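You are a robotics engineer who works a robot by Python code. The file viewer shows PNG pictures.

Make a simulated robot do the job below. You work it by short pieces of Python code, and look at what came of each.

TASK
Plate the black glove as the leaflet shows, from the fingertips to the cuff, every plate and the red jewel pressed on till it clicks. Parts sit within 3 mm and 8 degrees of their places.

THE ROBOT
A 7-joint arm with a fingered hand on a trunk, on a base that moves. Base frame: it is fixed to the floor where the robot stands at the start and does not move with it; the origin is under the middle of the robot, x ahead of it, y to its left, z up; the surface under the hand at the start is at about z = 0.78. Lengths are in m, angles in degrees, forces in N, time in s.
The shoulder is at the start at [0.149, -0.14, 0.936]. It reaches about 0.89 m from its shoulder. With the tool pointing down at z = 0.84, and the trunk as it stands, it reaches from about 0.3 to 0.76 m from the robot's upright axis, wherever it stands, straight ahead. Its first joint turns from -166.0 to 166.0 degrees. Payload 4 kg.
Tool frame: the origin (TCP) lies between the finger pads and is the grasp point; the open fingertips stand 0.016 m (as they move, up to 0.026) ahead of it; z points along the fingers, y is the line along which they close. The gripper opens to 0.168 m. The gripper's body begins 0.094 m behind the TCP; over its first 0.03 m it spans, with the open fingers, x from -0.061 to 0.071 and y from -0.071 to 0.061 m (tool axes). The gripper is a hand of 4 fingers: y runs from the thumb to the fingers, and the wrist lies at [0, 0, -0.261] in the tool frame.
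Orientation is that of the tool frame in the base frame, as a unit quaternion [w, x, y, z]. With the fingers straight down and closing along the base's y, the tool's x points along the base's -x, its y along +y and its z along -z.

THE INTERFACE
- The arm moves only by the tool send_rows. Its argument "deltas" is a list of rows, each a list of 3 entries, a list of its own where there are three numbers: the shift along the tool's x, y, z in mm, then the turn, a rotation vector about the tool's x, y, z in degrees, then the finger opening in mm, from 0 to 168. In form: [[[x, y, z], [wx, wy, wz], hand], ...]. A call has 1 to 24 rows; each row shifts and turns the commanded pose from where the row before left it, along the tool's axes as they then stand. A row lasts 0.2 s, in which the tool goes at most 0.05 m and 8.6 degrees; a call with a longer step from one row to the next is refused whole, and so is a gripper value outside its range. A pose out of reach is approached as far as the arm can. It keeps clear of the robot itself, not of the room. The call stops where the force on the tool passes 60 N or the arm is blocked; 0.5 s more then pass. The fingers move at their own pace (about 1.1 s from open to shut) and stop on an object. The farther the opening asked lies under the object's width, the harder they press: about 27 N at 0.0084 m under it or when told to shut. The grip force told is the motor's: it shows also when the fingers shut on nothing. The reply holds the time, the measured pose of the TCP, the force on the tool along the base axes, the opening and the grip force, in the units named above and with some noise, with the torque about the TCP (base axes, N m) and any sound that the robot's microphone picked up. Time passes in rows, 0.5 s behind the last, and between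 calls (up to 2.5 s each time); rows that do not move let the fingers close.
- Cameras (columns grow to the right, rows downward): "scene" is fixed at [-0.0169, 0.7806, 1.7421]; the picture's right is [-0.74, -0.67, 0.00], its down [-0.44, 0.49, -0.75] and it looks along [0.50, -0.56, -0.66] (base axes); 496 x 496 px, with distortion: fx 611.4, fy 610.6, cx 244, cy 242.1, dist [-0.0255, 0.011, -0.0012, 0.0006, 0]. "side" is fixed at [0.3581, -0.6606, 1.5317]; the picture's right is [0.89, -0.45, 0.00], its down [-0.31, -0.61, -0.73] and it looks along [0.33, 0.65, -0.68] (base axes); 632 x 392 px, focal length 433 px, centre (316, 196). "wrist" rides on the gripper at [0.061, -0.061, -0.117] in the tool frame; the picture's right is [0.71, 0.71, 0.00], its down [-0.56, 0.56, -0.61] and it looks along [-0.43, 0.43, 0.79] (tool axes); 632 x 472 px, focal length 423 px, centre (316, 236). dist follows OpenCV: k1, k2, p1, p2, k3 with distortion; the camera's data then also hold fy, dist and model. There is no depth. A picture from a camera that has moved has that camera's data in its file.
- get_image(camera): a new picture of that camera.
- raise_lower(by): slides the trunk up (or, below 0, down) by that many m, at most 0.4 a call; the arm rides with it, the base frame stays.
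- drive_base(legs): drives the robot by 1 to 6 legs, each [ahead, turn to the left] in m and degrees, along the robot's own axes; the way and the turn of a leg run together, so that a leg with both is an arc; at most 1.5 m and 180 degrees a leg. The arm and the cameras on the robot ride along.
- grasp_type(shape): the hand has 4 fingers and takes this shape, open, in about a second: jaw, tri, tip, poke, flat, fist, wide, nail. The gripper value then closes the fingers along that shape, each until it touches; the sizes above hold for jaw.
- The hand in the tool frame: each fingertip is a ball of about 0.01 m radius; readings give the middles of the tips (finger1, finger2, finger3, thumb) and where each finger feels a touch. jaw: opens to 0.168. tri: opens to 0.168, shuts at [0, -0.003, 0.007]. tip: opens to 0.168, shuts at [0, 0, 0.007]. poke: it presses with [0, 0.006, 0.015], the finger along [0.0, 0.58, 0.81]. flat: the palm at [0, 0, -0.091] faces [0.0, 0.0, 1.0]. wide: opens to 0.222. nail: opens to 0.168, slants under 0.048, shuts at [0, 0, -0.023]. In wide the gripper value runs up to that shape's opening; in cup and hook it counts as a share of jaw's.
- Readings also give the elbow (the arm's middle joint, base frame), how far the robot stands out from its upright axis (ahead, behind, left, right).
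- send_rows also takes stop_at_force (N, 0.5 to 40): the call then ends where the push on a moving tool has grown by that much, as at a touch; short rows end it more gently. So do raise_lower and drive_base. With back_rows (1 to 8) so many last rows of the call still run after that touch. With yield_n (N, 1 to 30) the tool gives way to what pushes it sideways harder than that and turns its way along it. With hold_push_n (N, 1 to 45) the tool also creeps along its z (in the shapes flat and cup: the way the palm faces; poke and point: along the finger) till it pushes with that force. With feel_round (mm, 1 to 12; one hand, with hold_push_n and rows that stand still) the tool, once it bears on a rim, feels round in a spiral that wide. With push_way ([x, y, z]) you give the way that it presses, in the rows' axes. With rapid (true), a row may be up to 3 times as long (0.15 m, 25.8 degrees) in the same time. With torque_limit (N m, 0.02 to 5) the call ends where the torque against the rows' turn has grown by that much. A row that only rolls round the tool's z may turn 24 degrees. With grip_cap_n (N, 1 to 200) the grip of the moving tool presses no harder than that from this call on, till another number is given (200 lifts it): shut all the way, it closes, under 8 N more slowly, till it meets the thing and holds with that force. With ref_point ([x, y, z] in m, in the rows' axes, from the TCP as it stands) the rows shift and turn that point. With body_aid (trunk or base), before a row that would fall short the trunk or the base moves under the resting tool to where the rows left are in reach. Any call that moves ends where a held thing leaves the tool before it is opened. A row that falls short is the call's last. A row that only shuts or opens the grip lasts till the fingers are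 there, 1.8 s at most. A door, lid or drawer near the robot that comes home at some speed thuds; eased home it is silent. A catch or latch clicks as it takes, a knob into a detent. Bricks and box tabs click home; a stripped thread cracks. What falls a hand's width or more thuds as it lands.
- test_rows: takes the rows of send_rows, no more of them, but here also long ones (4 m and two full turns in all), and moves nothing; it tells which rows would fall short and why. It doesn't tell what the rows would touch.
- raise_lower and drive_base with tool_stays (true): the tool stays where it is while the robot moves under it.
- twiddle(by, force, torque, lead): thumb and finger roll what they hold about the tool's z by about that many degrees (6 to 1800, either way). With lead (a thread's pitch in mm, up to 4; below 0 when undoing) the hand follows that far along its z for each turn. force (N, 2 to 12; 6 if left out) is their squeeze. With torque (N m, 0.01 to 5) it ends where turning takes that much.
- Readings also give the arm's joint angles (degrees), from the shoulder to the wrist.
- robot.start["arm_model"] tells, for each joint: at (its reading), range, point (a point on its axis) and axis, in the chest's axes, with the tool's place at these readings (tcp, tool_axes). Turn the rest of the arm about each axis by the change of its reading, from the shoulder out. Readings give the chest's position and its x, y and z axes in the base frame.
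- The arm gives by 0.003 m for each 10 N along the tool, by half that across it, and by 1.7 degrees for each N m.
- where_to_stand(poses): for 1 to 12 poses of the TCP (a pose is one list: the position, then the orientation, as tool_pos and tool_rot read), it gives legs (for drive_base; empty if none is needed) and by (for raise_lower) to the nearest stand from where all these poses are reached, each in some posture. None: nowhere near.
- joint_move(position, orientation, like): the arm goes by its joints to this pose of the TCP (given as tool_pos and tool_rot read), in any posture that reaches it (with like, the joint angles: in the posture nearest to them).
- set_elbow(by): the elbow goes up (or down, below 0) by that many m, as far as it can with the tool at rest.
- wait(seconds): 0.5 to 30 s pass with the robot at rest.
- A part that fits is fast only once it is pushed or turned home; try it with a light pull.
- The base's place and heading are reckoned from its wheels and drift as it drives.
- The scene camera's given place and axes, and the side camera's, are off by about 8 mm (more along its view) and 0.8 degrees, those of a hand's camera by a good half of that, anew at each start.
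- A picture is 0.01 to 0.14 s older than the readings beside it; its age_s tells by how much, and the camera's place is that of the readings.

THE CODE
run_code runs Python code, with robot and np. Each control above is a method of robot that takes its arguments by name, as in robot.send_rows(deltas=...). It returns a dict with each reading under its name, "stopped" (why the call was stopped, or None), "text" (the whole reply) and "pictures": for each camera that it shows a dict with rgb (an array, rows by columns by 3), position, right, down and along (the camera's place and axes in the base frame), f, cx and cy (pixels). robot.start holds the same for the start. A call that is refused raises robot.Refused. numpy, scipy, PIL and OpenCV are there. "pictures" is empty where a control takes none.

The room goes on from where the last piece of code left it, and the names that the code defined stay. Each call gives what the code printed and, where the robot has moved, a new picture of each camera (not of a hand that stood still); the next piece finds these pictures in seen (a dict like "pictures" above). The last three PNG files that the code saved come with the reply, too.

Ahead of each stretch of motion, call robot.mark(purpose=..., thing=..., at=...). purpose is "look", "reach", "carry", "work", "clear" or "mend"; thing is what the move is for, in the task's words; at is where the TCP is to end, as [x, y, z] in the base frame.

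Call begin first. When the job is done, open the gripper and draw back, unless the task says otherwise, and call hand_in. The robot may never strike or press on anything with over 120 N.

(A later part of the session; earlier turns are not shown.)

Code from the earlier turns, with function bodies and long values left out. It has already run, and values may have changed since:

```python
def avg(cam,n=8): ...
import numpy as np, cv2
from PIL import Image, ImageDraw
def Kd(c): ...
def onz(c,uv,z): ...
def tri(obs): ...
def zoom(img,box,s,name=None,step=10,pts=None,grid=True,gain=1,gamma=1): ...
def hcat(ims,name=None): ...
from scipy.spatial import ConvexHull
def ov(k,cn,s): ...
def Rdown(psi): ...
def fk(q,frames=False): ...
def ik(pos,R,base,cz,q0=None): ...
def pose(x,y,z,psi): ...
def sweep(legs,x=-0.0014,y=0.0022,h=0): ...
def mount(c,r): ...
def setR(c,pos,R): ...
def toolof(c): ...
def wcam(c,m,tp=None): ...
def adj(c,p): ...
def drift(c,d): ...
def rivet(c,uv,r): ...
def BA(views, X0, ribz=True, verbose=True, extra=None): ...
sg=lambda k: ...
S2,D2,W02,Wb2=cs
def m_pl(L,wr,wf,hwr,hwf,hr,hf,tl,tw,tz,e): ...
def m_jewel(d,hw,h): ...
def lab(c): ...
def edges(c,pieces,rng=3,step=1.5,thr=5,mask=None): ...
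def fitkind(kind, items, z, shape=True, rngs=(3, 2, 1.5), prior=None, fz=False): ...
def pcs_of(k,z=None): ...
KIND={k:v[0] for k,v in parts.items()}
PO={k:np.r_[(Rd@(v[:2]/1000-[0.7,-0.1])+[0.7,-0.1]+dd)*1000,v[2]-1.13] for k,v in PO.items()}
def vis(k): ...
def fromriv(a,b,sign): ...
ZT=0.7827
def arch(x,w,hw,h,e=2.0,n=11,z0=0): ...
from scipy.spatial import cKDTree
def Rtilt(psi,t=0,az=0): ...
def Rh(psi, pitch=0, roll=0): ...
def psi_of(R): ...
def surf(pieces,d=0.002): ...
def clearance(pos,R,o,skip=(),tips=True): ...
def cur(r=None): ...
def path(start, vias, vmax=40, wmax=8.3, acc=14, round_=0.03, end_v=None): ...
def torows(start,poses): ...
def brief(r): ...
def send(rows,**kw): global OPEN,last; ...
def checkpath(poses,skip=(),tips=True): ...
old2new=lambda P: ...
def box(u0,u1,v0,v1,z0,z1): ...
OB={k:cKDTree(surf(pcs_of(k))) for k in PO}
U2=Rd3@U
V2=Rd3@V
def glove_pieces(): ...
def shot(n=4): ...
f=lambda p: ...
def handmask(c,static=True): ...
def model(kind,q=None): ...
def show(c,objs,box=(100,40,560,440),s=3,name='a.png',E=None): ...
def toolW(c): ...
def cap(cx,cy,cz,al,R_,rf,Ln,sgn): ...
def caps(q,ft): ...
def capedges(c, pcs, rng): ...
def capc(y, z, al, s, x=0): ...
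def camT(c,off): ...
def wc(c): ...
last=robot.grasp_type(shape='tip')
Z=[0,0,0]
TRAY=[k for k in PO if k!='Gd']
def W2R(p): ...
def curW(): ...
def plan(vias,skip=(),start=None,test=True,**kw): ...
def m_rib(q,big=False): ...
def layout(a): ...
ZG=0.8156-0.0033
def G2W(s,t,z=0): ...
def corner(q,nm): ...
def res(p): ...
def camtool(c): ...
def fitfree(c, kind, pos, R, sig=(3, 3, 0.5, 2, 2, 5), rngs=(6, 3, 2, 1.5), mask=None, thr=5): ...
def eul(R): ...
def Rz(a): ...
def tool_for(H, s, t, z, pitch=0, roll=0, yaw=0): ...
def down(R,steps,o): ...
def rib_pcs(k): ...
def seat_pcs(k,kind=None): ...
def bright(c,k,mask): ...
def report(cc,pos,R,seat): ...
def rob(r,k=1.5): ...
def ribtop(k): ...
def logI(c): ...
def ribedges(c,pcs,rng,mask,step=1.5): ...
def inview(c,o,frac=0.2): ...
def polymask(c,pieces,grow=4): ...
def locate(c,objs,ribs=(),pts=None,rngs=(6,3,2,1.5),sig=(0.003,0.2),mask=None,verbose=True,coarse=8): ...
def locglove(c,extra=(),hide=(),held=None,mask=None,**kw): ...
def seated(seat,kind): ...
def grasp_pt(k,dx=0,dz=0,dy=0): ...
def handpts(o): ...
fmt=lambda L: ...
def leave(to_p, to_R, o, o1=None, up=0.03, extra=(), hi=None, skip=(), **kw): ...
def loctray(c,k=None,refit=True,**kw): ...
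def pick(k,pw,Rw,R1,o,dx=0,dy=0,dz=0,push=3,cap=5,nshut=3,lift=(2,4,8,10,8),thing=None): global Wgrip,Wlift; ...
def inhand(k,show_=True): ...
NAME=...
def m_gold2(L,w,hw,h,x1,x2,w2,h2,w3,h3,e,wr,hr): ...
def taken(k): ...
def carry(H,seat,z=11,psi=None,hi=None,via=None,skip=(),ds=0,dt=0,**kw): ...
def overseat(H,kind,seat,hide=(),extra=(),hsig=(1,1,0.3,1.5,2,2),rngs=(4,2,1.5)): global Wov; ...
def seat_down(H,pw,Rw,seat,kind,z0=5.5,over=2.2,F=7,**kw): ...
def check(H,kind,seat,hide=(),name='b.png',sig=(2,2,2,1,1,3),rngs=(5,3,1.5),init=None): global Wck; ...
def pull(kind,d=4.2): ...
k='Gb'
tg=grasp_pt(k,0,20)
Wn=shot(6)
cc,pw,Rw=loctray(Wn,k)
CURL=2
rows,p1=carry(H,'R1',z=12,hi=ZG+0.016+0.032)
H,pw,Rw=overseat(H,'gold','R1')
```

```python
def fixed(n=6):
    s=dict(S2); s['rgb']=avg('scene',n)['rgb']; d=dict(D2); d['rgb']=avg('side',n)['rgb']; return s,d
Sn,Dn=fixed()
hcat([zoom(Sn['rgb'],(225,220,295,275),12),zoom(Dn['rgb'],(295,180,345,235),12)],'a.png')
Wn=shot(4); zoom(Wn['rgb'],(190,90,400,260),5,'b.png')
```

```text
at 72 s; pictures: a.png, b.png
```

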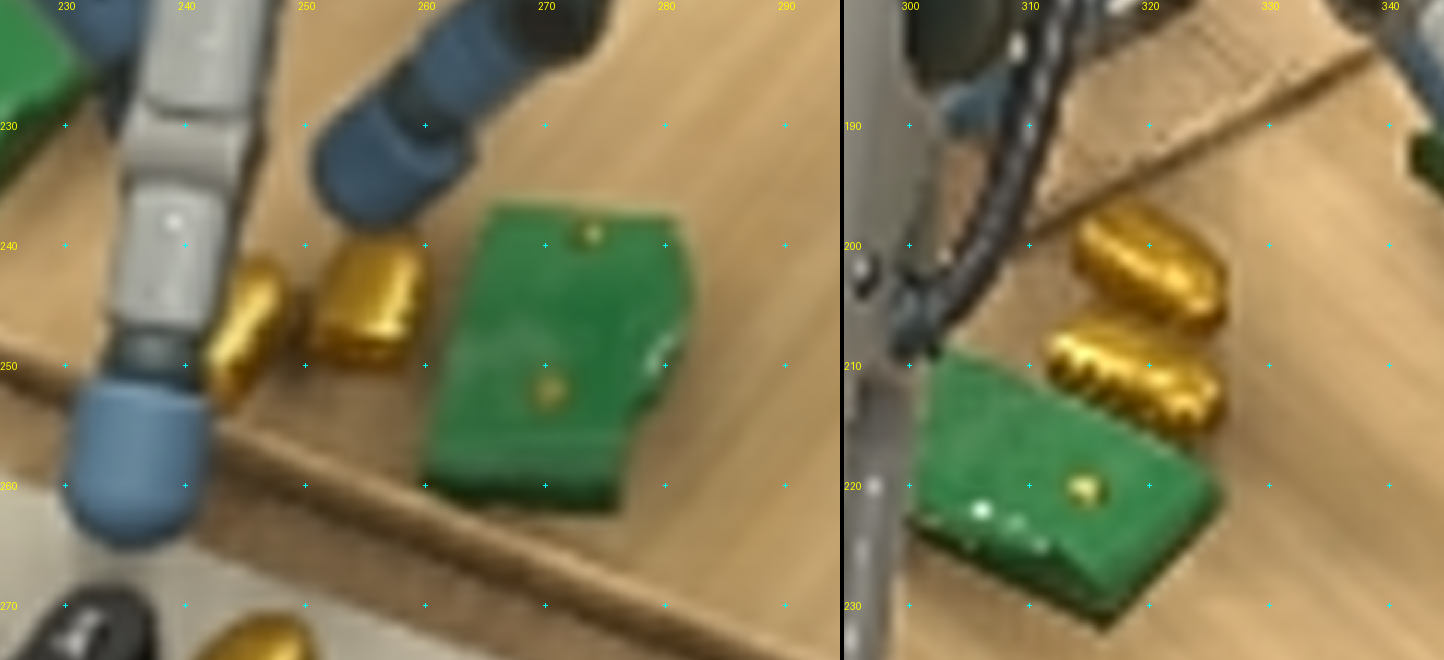

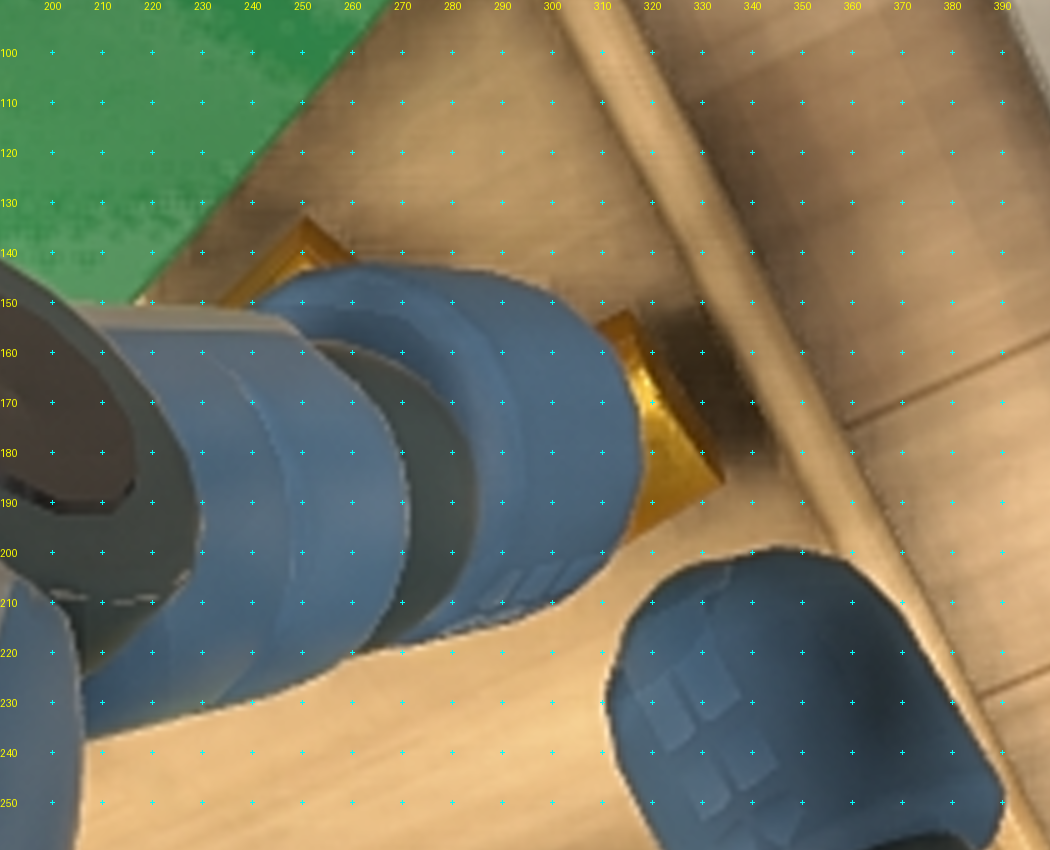

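```python
def armmask(c):
    a=c['rgb'].astype(int); R,G,B=a[...,0],a[...,1],a[...,2]
    m=((abs(R-G)<14)&(abs(G-B)<18)&(R<200))|((B>R+8)&(G<B+10)); return cv2.dilate(cv2.morphologyEx(m.astype(np.uint8),cv2.MORPH_OPEN,np.ones((3,3),np.uint8)),np.ones((3,3),np.uint8))>0
Sn['mask']=armmask(Sn); Dn['mask']=armmask(Dn)
cc=locate(wc(Wn),[pcs_of(j) for j in TRAY if j not in('Ga','cC')]+[seat_pcs('M1')],[ribtop('I1')],coarse=0,rngs=(8,4,2,1.5)); pw,Rw=toolW(cc)
print(tri([(Sn,(255.5,244.5)),(Dn,(319,211))]))
PO['Gb']=np.array([686,-38,-62.]); 
for k,rn in(('Gb',(3,2,1.5,1.5)),('Ga',(2,1.5)),('cA',(2,1.5)),('cC',(3,1.5))):
    old=PO[k].copy(); E,z,e=fitkind(KIND[k],{k:[Sn,Dn,cc]},ZT,shape=False,rngs=rn); print(k,PO[k].round(1),(PO[k]-old).round(1),e)
TRAY.append('Gb')
for k in('Ga','Gb','cA','cC'): OB[k]=cKDTree(surf(pcs_of(k)))
ob=[pcs_of(k) for k in('Ga','Gb','cA','cC')]
hcat([show(Sn,ob,(225,220,295,275),10,None),show(Dn,ob,(295,180,345,235),10,None)],'a.png'); show(cc,ob,(90,0,460,380),3,'b.png')
rim=onz(cc,[(304,90),(335,145),(357,183),(262,0)],ZT+0.004); print(rim)
def topmap(name,xr=(0.48,1.08),yr=(-0.46,0.14),res=0.0005,extra=()):
    im=Image.new('RGB',(int((yr[1]-yr[0])/res),int((xr[1]-xr[0])/res)),(230,210,170)); d=ImageDraw.Draw(im); f=lambda p:((yr[1]-p[1])/res,(xr[1]-p[0])/res)
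    for x in np.arange(0.5,1.1,0.05): d.line([f((x,yr[0])),f((x,yr[1]))],fill=(200,190,170)); d.text(f((x,yr[1])),'%d'%round(x*1000),fill=0)
    for y in np.arange(-0.45,0.45,0.05): d.line([f((xr[0],y)),f((xr[1],y))],fill=(200,190,170)); d.text(f((xr[1],y)),'%d'%round(y*1000),fill=0)
    for p in glove_pieces()[:-1]: d.polygon([f(q) for q in p[ConvexHull(p[:,:2]).vertices]],fill=(70,70,70))
    for k in TRAY:
        for p in pcs_of(k): d.polygon([f(q) for q in p[ConvexHull(p[:,:2]).vertices]],fill=(80,170,100),outline=0)
        d.text(f(PO[k][:2]/1000),k,fill=(255,0,0))
    d.line([f(rim[0]+(rim[0]-rim[3])*8),f(rim[0]-(rim[0]-rim[3])*8)],fill=(120,80,30),width=10)
    d.line([f(1.017*U2+0.1*V2),f(1.017*U2-0.6*V2)],fill=(0,60,0),width=3)
    for p,r_ in extra: x,y=f(p); d.ellipse([x-r_/res,y-r_/res,x+r_/res,y+r_/res],outline=(0,0,255))
    im.save(name)
topmap('c.png')
```

```text
located: shift [ 2.11 -0.12 -0.03] [-0.06 -0.05 -0.04] n 200 med 0.32
(array([ 0.6913, -0.0371,  0.7875]), [array([0.14, 0.13]), array([ 0.13, -0.14])])
Gb [687.  -40.1 -58.9] [ 1.  -2.1  3.1] 0.13851406861242965
Ga [708.7 -13.6 -76.3] [1.8 0.3 1. ] 0.13471244299082952
cA [ 654.7  -46.9 -150.9] [0.1 0.1 0.2] 0.18009865629497676
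cC [ 798.5  -56.7 -169.5] [-2.3 -0.3 -2.6] 0.05647963449943741
[[0.6627 0.005  0.7867]
 [0.6936 0.0113 0.7867]
 [0.7185 0.0167 0.7867]
 [0.6228 0.     0.7867]]
at 72 s; pictures: a.png, b.png, c.png
```

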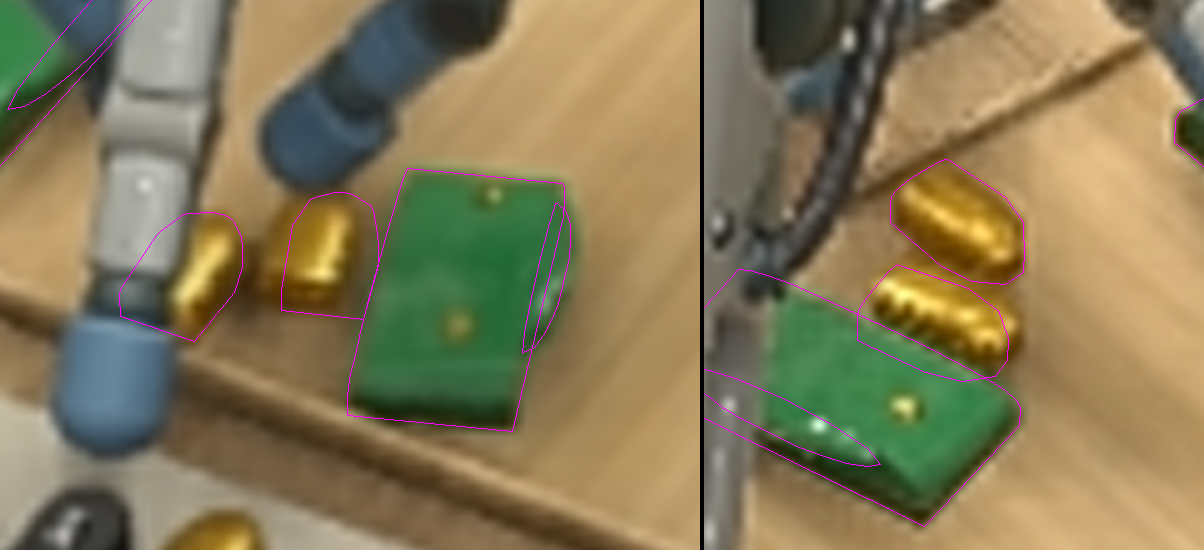

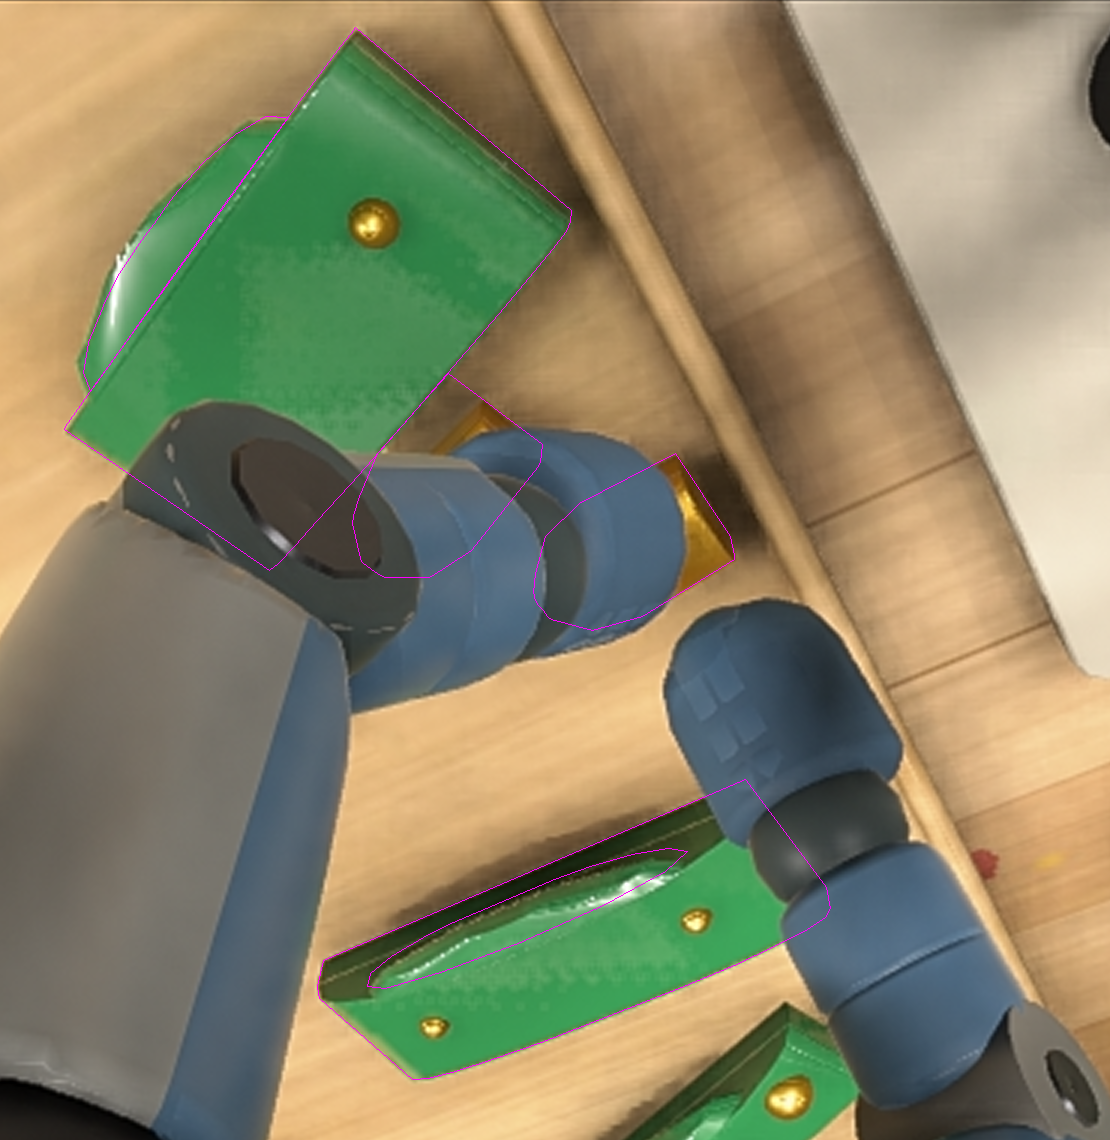

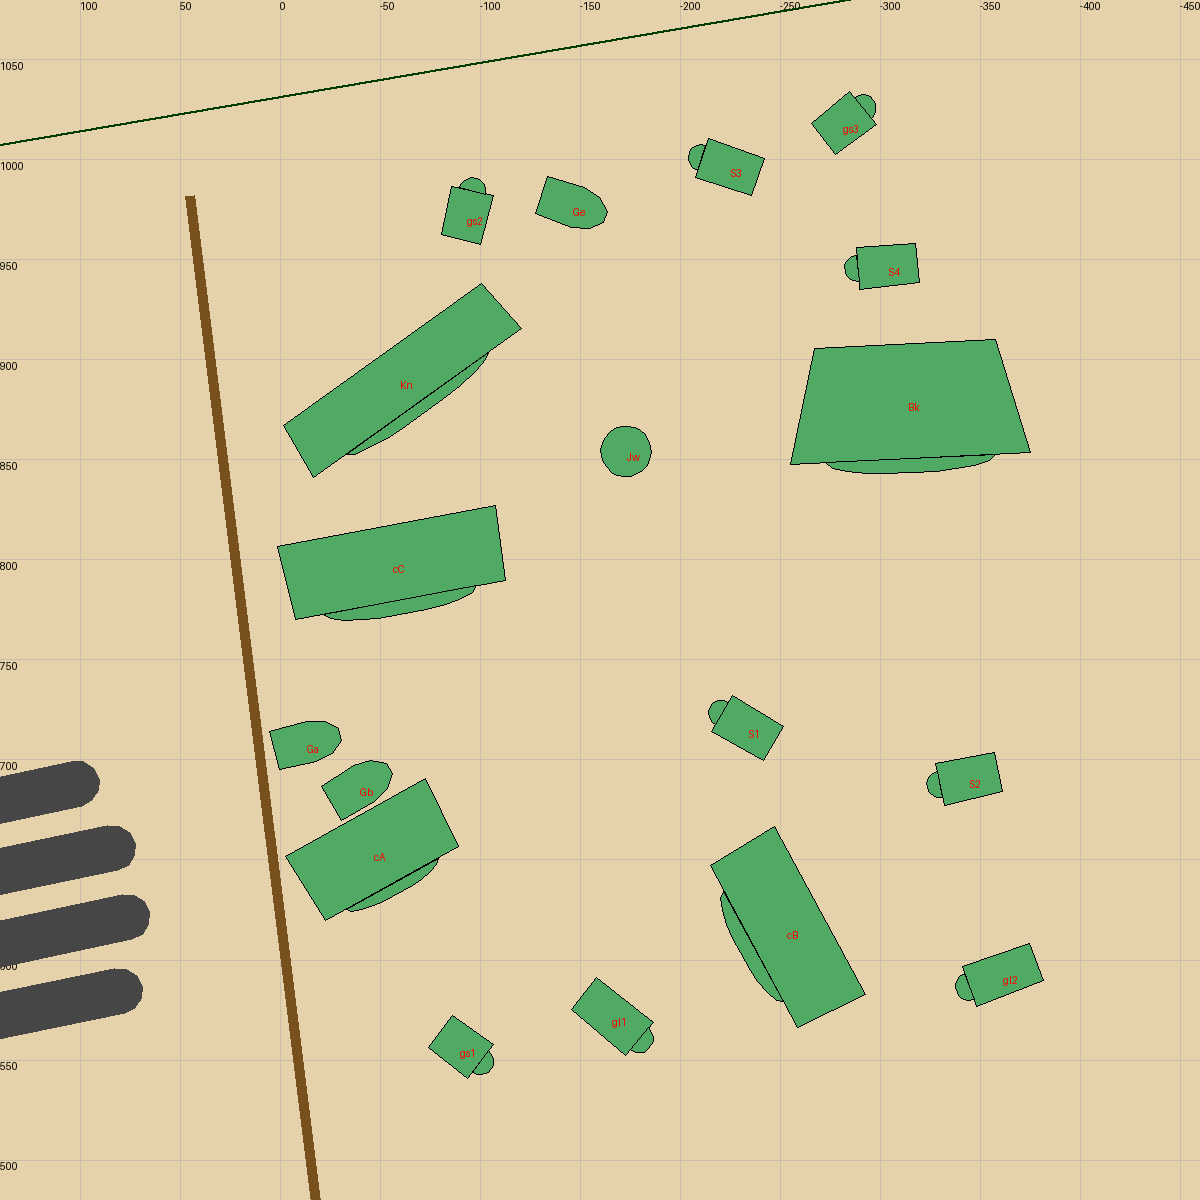

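```python
PO['Gb']=np.array([692,-37.5,-60.]); E,z,e=fitkind('gold',{'Gb':[Sn,Dn,cc]},ZT,shape=False,rngs=(2,1.5,1.5)); print(PO['Gb'],e); OB['Gb']=cKDTree(surf(pcs_of('Gb')))
ob=[pcs_of(k) for k in('Ga','Gb','cA')]
hcat([show(Sn,ob,(225,220,295,275),10,None),show(Dn,ob,(295,180,345,235),10,None),show(cc,ob,(200,110,350,230),4,None)],'a.png')
rd=(rim[2]-rim[3]); rd/=np.linalg.norm(rd); rn=np.array([-rd[1],rd[0],0])
OB['rim']=cKDTree(surf([np.array([rim[0]+a*rd+b*rn+[0,0,z] for a in(-0.17,0.32) for b in(-0.003,0.003) for z in(-0.004,0.0015)])],0.002))
def cl(p,R,o,skip,curl):
    global CURL
    CURL=curl; return clearance(p,R,o,skip=skip+('backboard','shelf','wall'))[0]
k='Gb'; y0=PO[k][2]; g=grasp_pt(k)
for pt in(0,2,4): print('pick',pt,fmt([cl(g,Rh(y0+90,pt),43,(k,),0),cl(g,Rh(y0+90,pt),31,(k,),1)]))
out=[]
for F in[(0.725,-0.10),(0.735,-0.11),(0.725,-0.125),(0.74,-0.135),(0.73,-0.15),(0.745,-0.16),(0.71,-0.14),(0.69,-0.15)]:
    gF=np.r_[F,g[2]]
    for dy in(-18,0,15,30,45):
        cr=max((cl(gF,Rh(y0+dy+180,p_),31,(k,),1)[0],p_) for p_ in(-2,0,2))
        for pt in(0,2,4):
            a=cl(gF,Rh(y0+90+dy,pt),34,(k,),2); out.append((min(a[0],cr[0]),F,dy,pt,fmt([a]),cr))
out.sort(key=lambda x:-x[0])
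for o in out[:14]: print(o)
```

```text
[692.251  -37.4304 -62.4473] 0.14862608237000557
pick 0 [(3.1, 'rim', 'tip'), (6.3, 'cA', 'tip')]
pick 2 [(3.0, 'rim', 'tip'), (6.5, 'cA', 'tip')]
pick 4 [(3.0, 'rim', 'tip'), (3.2, 'tray', 'idle')]
(np.float64(3.2), (0.725, -0.1), 45, 0, [(3.2, 'tray', 'idle')], (np.float64(7.4), 0))
(np.float64(3.2), (0.74, -0.135), -18, 0, [(3.2, 'tray', 'idle')], (np.float64(4.2), 2))
(np.float64(3.2), (0.73, -0.15), -18, 0, [(3.2, 'tray', 'idle')], (np.float64(7.2), 2))
(np.float64(3.2), (0.745, -0.16), -18, 0, [(3.2, 'tray', 'idle')], (np.float64(11.2), 0))
(np.float64(3.2), (0.71, -0.14), -18, 0, [(3.2, 'tray', 'idle')], (np.float64(5.8), 0))
(np.float64(3.2), (0.71, -0.14), 45, 0, [(3.2, 'tray', 'idle')], (np.float64(11.2), 0))
(np.float64(2.9), (0.725, -0.125), 45, 0, [(2.9, 'cC', 'idle')], (np.float64(7.2), -2))
(np.float64(0.1), (0.735, -0.11), -18, 0, [(0.1, 'cC', 'idle')], (np.float64(5.0), 2))
(np.float64(-0.4), (0.725, -0.1), 45, 2, [(-0.4, 'tray', 'idle')], (np.float64(7.4), 0))
(np.float64(-0.4), (0.735, -0.11), -18, 2, [(-0.4, 'tray', 'idle')], (np.float64(5.0), 2))
(np.float64(-0.4), (0.725, -0.125), 45, 2, [(-0.4, 'tray', 'idle')], (np.float64(7.2), -2))
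(np.float64(-0.4), (0.74, -0.135), -18, 2, [(-0.4, 'tray', 'idle')], (np.float64(4.2), 2))
(np.float64(-0.4), (0.73, -0.15), -18, 2, [(-0.4, 'tray', 'idle')], (np.float64(7.2), 2))
(np.float64(-0.4), (0.745, -0.16), -18, 2, [(-0.4, 'tray', 'idle')], (np.float64(11.2), 0))
at 72 s; pictures: a.png
```

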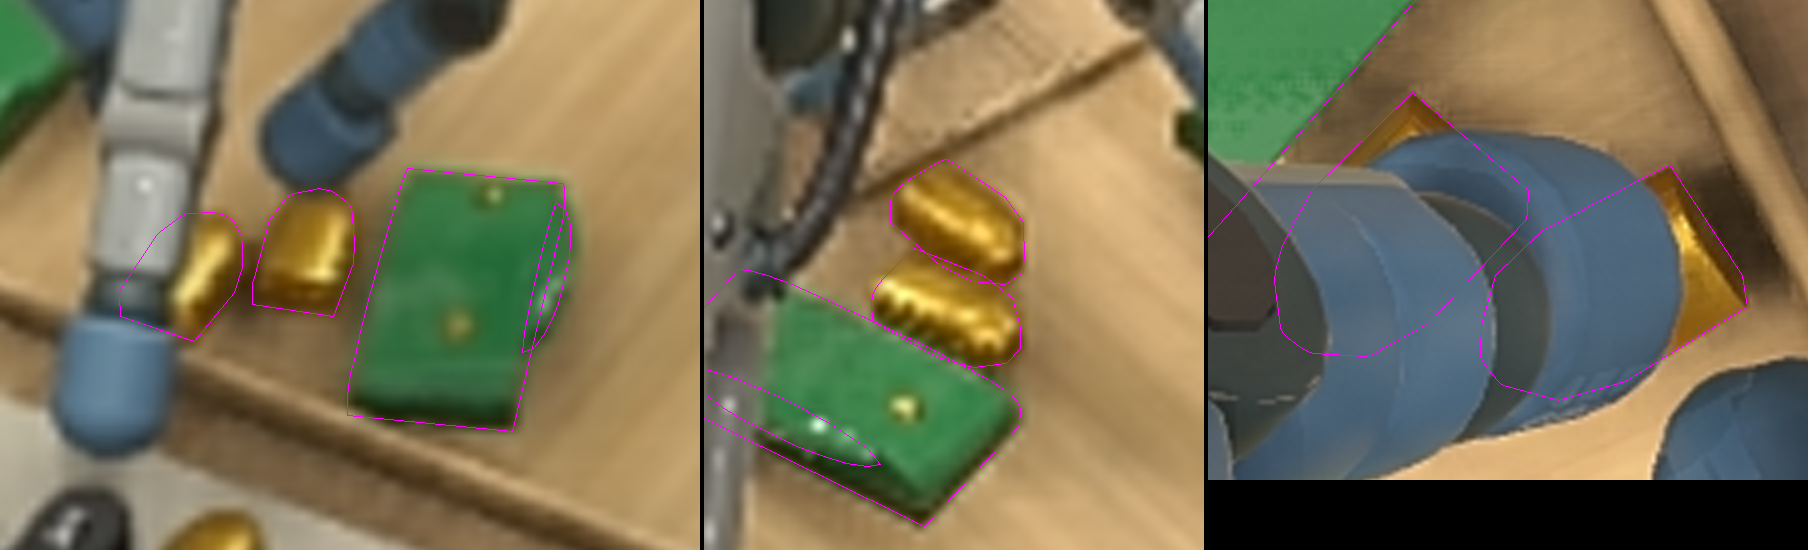

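```python
CURL=0; k='Gb'; tg=grasp_pt(k,0,17); p0,R0=curW()
rows=plan([(np.r_[(p0*0.4+tg*0.6)[:2],p0[2]-0.012],Rh(62),43),(np.r_[tg[:2],tg[2]+0.012],Rh(35),43),(tg,Rh(PO[k][2]+90),43)],start=(p0,R0,30),round_=0.015)
robot.mark(purpose='mend',thing='gold fingertip plate',at=W2R(grasp_pt(k)).tolist())
send(rows,grip_cap_n=200)
Wn=shot(6); cc,pw,Rw=loctray(Wn,k); show(cc,cc['objs'],(0,0,632,472),2,'a.png',cc['E'])
```

```text
14 rows, clearance (np.float64(12.2), 'Gb', 'tip', 13)
every row is in reach
t 75.3 pos [692.3 -37.5 820.4] psi 27.8 z [-0.002  0.001 -1.   ] F [-0.2, -0.1, 0.1] w 41.1 gf 0.0 q [67.1, -108.0, 47.5, 67.5, -0.5, 65.2, 112.6] stop None {"joints allow a turn about the tool's z of": [60.0, -280.0]}
located: shift [ 2.95 -1.31  0.47] [-0.14 -0.07 -0.16] n 409 med 0.86
Gb moved by [-0.12  0.02  0.34] err 0.14 126
tool [694.8 -37.7 814.6] 27.6 [-0.002 -0.002 -1.   ] dW [-2.5  0.2  5.8]
at 75 s; pictures: scene, wrist, side, a.png
```

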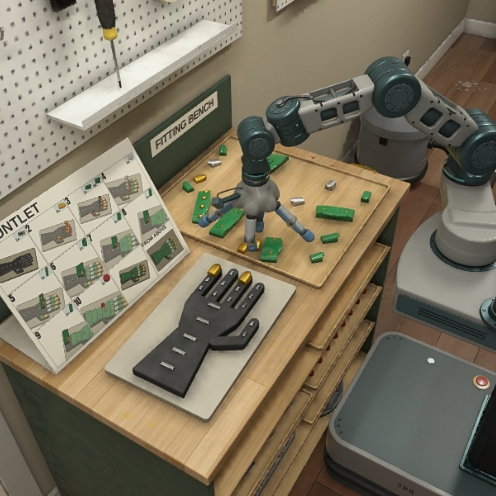

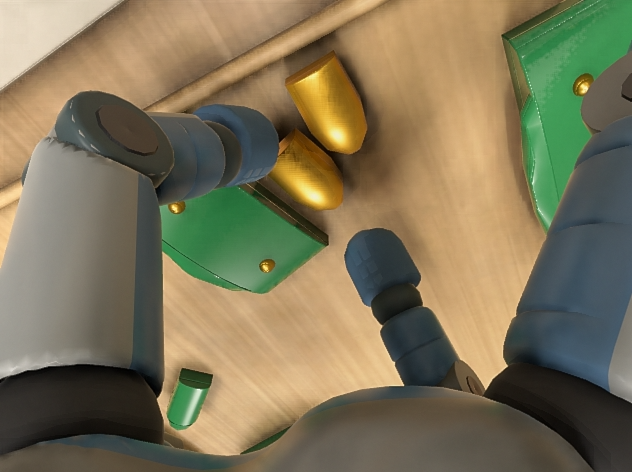

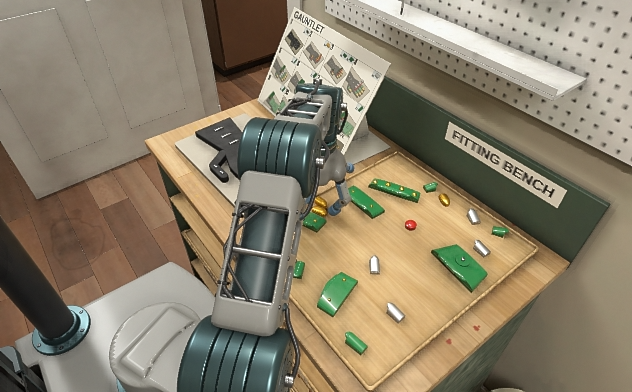

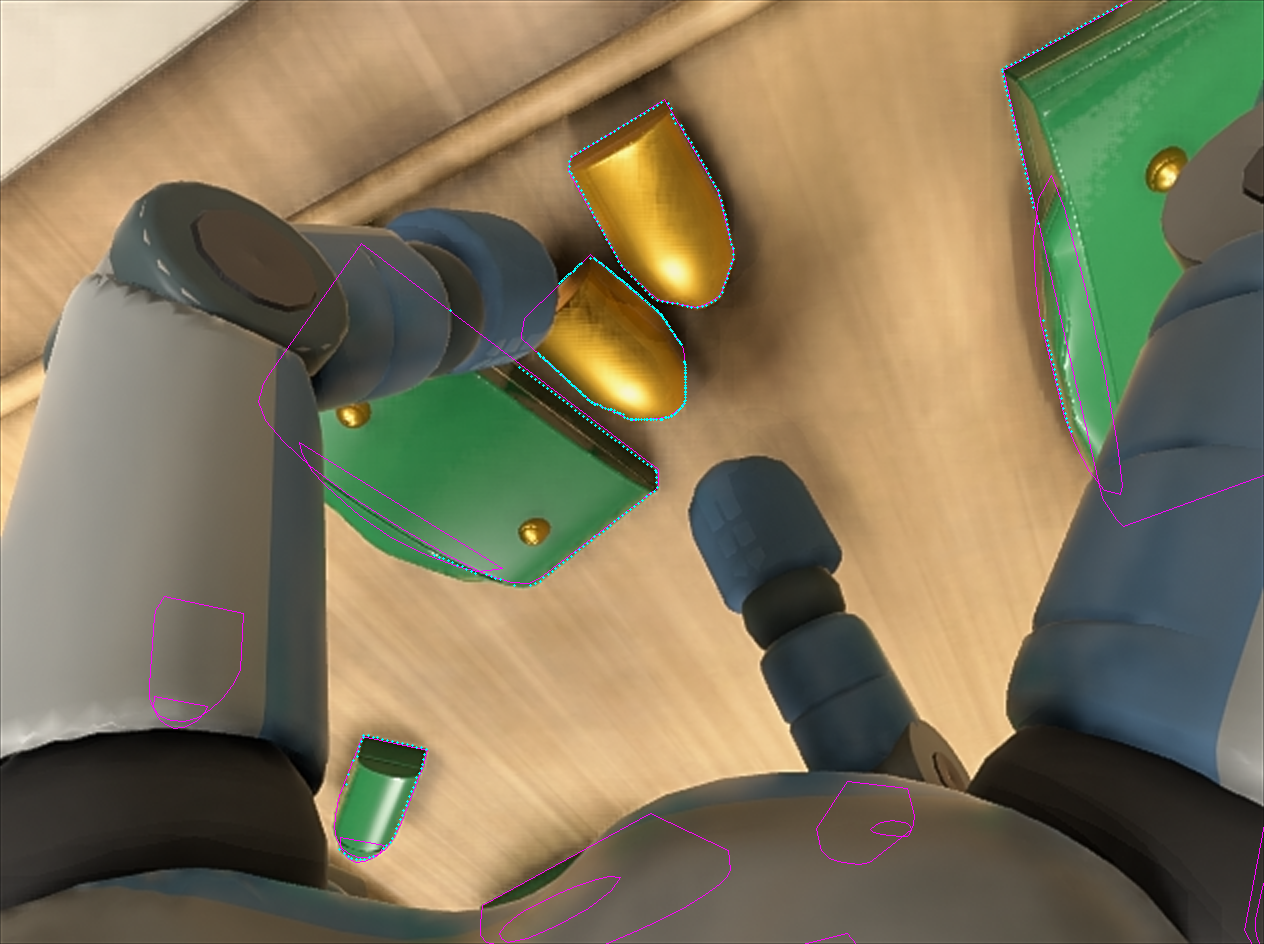

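```python
k='Gb'; y0=PO[k][2]; CURL=2
def shift_plan(k,F,dy,psi,lift=14):
    g=grasp_pt(k); gF=np.r_[F,g[2]+0.0005]; up=np.array([0,0,lift/1000])
    return plan([(g+up,Rh(psi+3),0),(g*0.75+gF*0.25+up+[0,0,0.002],Rh(psi+dy*0.6),0),(gF+up*0.7,Rh(psi+dy),0),(gF,Rh(psi+dy),0)],start=(g,Rh(psi),0),skip=(k,),round_=0.006,acc=10,test=False),gF
trows,gF=shift_plan(k,(0.725,-0.100),45,y0+90)
CURL=0
pick(k,pw,Rw,Rh(y0+90),43,lift=None,nshut=2,cap=4)
if not last['stopped']:
    robot.mark(purpose='mend',thing='gold fingertip plate',at=W2R(gF).tolist()); send(trows)
```

```text
10 rows, clearance (np.float64(3.7), 'tray', 'idle', 9)
3 rows, clearance (np.float64(3.5), 'rim', 'tip', 2)
t 76.2 pos [688.9 -36.7 804.7] psi 27.9 z [-0.002  0.001 -1.   ] F [-0.2, 1.1, -0.1] w 41.1 gf 0.0 q [68.7, -109.8, 49.5, 66.9, -0.4, 63.7, 112.7] stop None {"joints allow a turn about the tool's z of": [60.0, -280.0]}
t 77.8 pos [689.6 -36.  803.7] psi 27.8 z [-0.002  0.001 -1.   ] F [-0.2, -0.4, 2.3] w 29.2 gf 4.6 q [68.7, -109.8, 49.6, 67.0, -0.2, 63.5, 112.6] stop None {'mean force': [-0.06, -0.21, 2.68], 'touch': [None, [0.001, 0.0207, 0.0124], None, [-0.0002, -0.0162, 0.0067]], "joints allow a turn about the tool's z of": [60.0, -280.0]}
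[[0.1225, 0.0008, -0.011], [-0.0005, 0.0251, 0.0062], [-0.1222, 0.0005, -0.0113], [0.0002, -0.0235, 0.0073]]
Traceback (most recent call last):
  File "code63", line 8, in <module>
    pick(k,pw,Rw,Rh(y0+90),43,lift=None,nshut=2,cap=4)
    ~~~~^^^^^^^^^^^^^^^^^^^^^^^^^^^^^^^^^^^^^^^^^^^^^^
  File "code53", line 12, in pick
    robot.mark(purpose='carry',thing=thing or NAME[KIND[k]],at=(cur()[0]+[0,0,sum(lift)/1000]).tolist())
                                                                              ~~~^^^^^^
TypeError: 'NoneType' object is not iterable
at 78 s; pictures: scene, wrist, side
```

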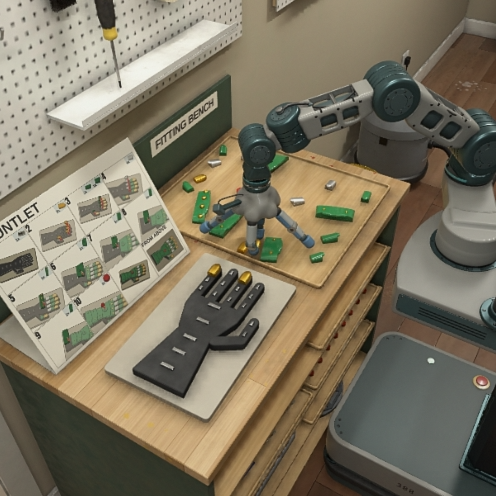

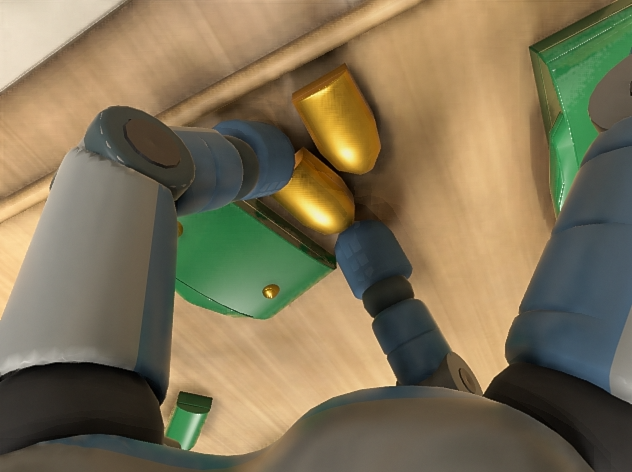

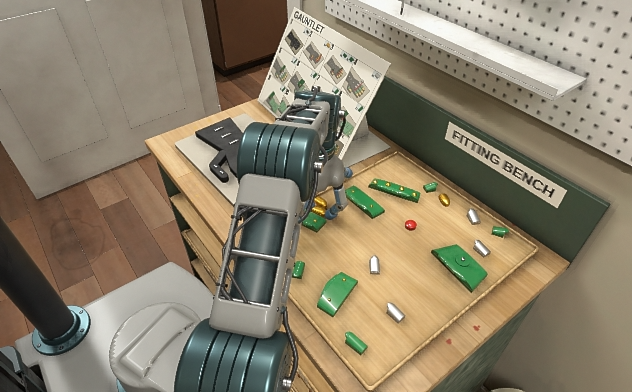

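```python
def pick(k,pw,Rw,R1,o,dx=0,dy=0,dz=0,push=3,cap=5,nshut=3,lift=(2,4,8,10,8),thing=None,purpose='reach'):
    g=grasp_pt(k,dx,dz+1.0,dy); global Wgrip,Wlift
    rows=plan([(np.r_[g[:2],g[2]+(pw[2]-g[2])*0.55],R1,o),(g,R1,o)],start=(pw,Rw,o),skip=(k,),acc=6,round_=0.004,test=False)
    robot.mark(purpose=purpose,thing=thing or NAME[KIND[k]],at=W2R(g).tolist())
    send(rows)
    if last['stopped']: return
    way=[round(float(x),4) for x in R1.T@np.array([0,0,-1.])]
    send([[Z,Z,o]]*3+[[Z,Z,0]]*nshut,hold_push_n=push,grip_cap_n=cap,push_way=way); print(last['fingertips'])
    Wgrip=shot(1)
    if last['stopped'] or not lift: return
    robot.mark(purpose='carry',thing=thing or NAME[KIND[k]],at=(cur()[0]+[0,0,sum(lift)/1000]).tolist())
    send(down(R1,[-x for x in lift],0)); print(last['fingertips']); Wlift=shot(4)
robot.mark(purpose='mend',thing='gold fingertip plate',at=W2R(gF).tolist()); send(trows); print(last['fingertips'])
```

```text
t 80.3 pos [722.4 -98.3 810. ] psi 72.8 z [-0.001  0.004 -1.   ] F [-0.5, 0.0, 3.0] w 6.1 gf 0.1 q [74.3, -106.9, 47.5, 70.1, -0.8, 62.2, 59.7] stop stopped in row 10: the held thing left the tool; the commanded pose is now the measured one {'touch': [None, None, None, [0.0027, -0.0083, 0.0123]], "joints allow a turn about the tool's z of": [110.0, -230.0], 'stopped in row 10': 'the held thing left the tool; the commanded pose is now the measured one'}
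[[0.1231, 0.0016, -0.0117], [0.0, 0.0132, 0.0073], [-0.1242, -0.0004, -0.0113], [-0.0004, -0.0118, 0.0054]]
at 80 s; pictures: scene, wrist, side
```

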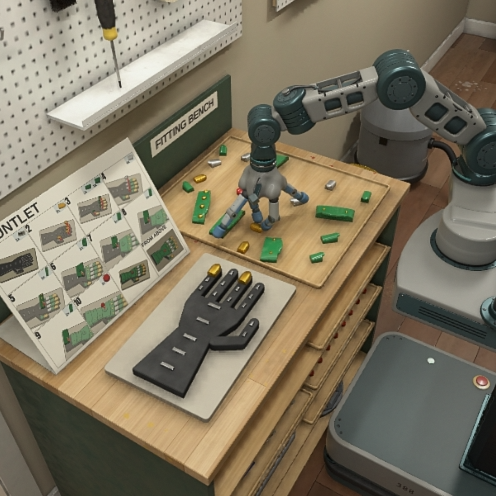

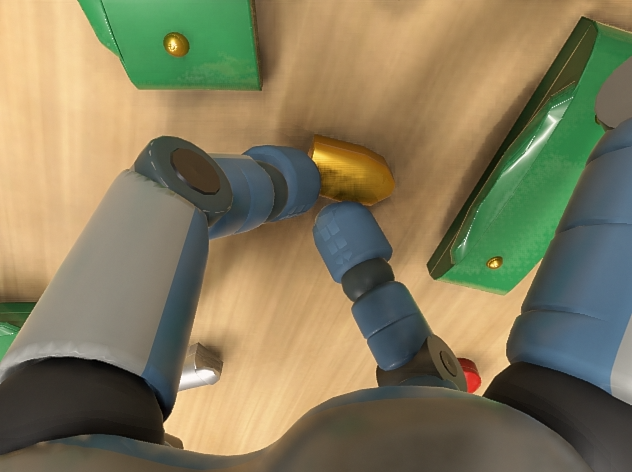

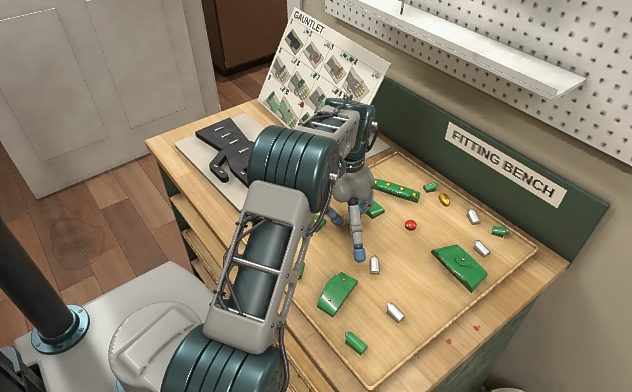

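```python
Wn=shot(6); TRAY.remove('Gb'); cc,pw,Rw=loctray(Wn); TRAY.append('Gb')
a=onz(cc,(316,134),ZT); b=onz(cc,(396,186),ZT+0.003); m=onz(cc,(350,170),ZT+0.008); print(a,b,m)
PO['Gb']=np.array([m[0]*1000,m[1]*1000,8.]); 
a,b,E,p,e=fitfree(cc,'gold',np.r_[PO['Gb'][:2]/1000,ZT],Rz(PO['Gb'][2]),sig=(6,6,0.02,0.05,0.05,25),rngs=(12,8,4,2,1.5),mask=cc['mask']); PO['Gb']=np.array([a[0]*1000,a[1]*1000,psi_of(b)]); print(PO['Gb'],e)
show(cc,[pcs_of(j) for j in TRAY],(60,0,600,400),2.5,'a.png',cc['E']+[E]); OB['Gb']=cKDTree(surf(pcs_of('Gb')))
for pt in(-2,0,2,3): print(pt,[fmt([cl(grasp_pt('Gb'),Rh(PO['Gb'][2]+180+sk,pt),31,('Gb',),1)]) for sk in(-4,0,4)])
```

```text
located: shift [ 2.82 -2.23 -0.67] [-0.17  0.12 -0.19] n 305 med 0.34
tool [724.3 -97.9 804.8] 72.4 [-0.004  0.002 -1.   ] dW [-1.9 -0.4  5.2]
[ 0.7153 -0.0801  0.7827] [ 0.7524 -0.0836  0.7857] [ 0.7312 -0.0836  0.7907]
[732.9197 -86.674   10.2266] 0.13223912972438742
-2 [[(7.2, 'tray', 'idle')], [(7.2, 'tray', 'idle')], [(7.2, 'tray', 'idle')]]
0 [[(9.5, 'Kn', 'idle')], [(7.1, 'Kn', 'idle')], [(5.4, 'Kn', 'idle')]]
2 [[(6.8, 'Kn', 'idle')], [(4.0, 'Kn', 'idle')], [(2.2, 'Kn', 'idle')]]
3 [[(5.2, 'tray', 'idle')], [(2.8, 'Kn', 'idle')], [(0.7, 'Kn', 'idle')]]
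at 80 s; pictures: a.png
```

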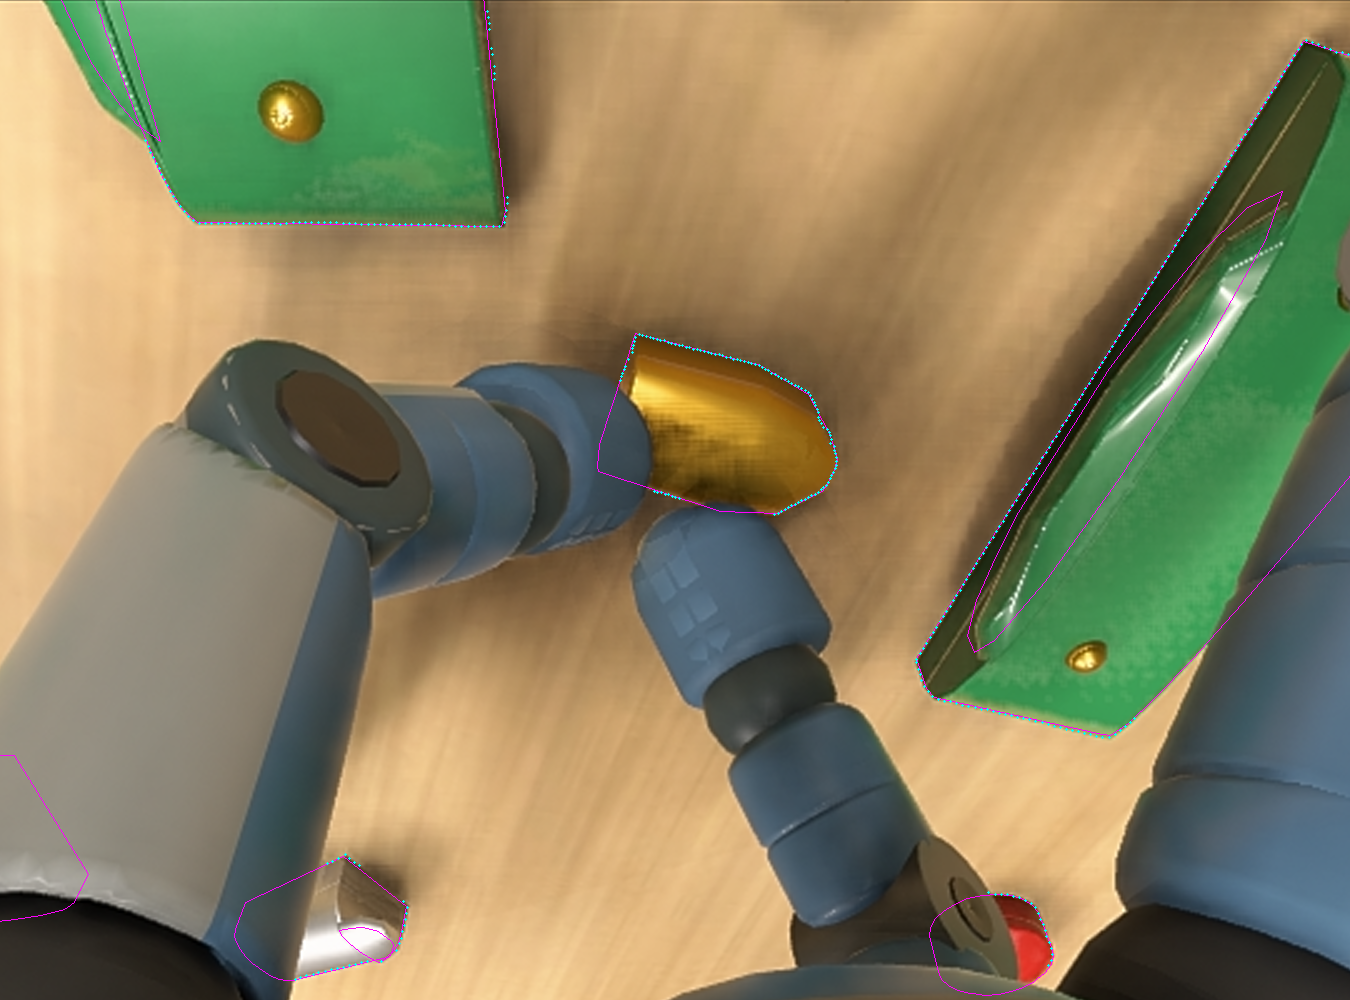

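```python
k='Gb'; CURL=0; tg=grasp_pt(k,-1,18); R0=Rh(psi_of(Rw))
rows=plan([(pw+[0,0,0.014],R0,12),(np.r_[(pw+tg)[:2]/2,tg[2]+0.004],Rh(130),31),(tg,Rh(PO[k][2]+180-2),31)],start=(pw,R0,12),skip=(k,),round_=0.008)
robot.mark(purpose='mend',thing='gold fingertip plate',at=W2R(grasp_pt(k)).tolist())
send(rows,grip_cap_n=200)
Wn=shot(6); cc,pw,Rw=loctray(Wn,k)
pick(k,pw,Rw,Rh(PO[k][2]+180-1,0.5),31,dx=-1,nshut=2,purpose='mend')
H=inhand(k)
```

```text
17 rows, clearance (np.float64(20.2), 'cC', 'tip', 7)
every row is in reach
t 84.1 pos [730.4 -86.7 820.4] psi 188.1 z [-0.002  0.006 -1.   ] F [-0.4, -0.4, 0.2] w 30.5 gf 0.1 q [69.2, -102.6, 46.5, 70.5, -0.8, 62.7, -55.0] stop None {"joints allow a turn about the tool's z of": [220.0, -110.0]}
located: shift [ 3.67 -0.62 -0.65] [-0.19  0.   -0.1 ] n 455 med 0.29
Gb moved by [2.26 0.53 5.36] err 0.14 138
tool [731.4 -87.3 814.3] 188.1 [ 0.002  0.007 -1.   ] dW [-1.   0.6  6.1]
5 rows, clearance (np.float64(4.6), 'Kn', 'idle', 4)
t 85.4 pos [733.3 -84.8 805.9] psi 194.5 z [-0.01   0.001 -1.   ] F [0.1, 0.1, -0.6] w 30.5 gf 0.1 q [68.5, -101.9, 48.7, 69.2, -0.8, 62.6, -61.4] stop None {"joints allow a turn about the tool's z of": [230.0, -110.0]}
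t 87.0 pos [732.  -84.2 803.8] psi 194.5 z [-0.01   0.003 -1.   ] F [-0.2, 0.7, 2.6] w 14.6 gf 5.7 q [68.5, -101.9, 48.8, 69.3, -0.9, 62.2, -61.3] stop None {'mean force': [0.02, -0.08, 2.36], 'touch': [None, [-0.002, 0.0156, 0.0139], None, [-0.0005, -0.0101, 0.0087]], "joints allow a turn about the tool's z of": [230.0, -110.0]}
[[0.1243, -0.0003, -0.0118], [-0.0002, 0.0177, 0.0071], [-0.1242, -0.0003, -0.0126], [0.0, -0.0173, 0.0071]]
t 88.4 pos [733.2 -85.1 834.7] psi 194.4 z [-0.01   0.001 -1.   ] F [-0.3, 0.0, -1.2] w 16.8 gf 5.1 q [67.4, -100.9, 45.3, 69.1, -0.9, 65.9, -61.2] stop None {'touch': [None, [0.0002, 0.0106, 0.0091], None, [-0.0002, -0.0105, 0.0073]], "joints allow a turn about the tool's z of": [230.0, -110.0]}
[[0.1036, 0.0001, 0.0019], [-0.0001, 0.0173, 0.0066], [-0.103, -0.0007, 0.003], [0.0005, -0.0173, 0.0057]]
located: shift [ 2.11 -0.89 -0.9 ] [-0.09  0.07 -0.06] n 391 med 0.28
on tray [ 0.12  0.7   0.   -0.01  0.   -0.08] 0.12 [-1.56  0.53 16.22]
lifted [ 0.35  0.07  0.13 -0.08 -0.32 -0.02] 0.08 [-1.91  0.61 16.08]
at 88 s; pictures: scene, wrist, side, a.png
```

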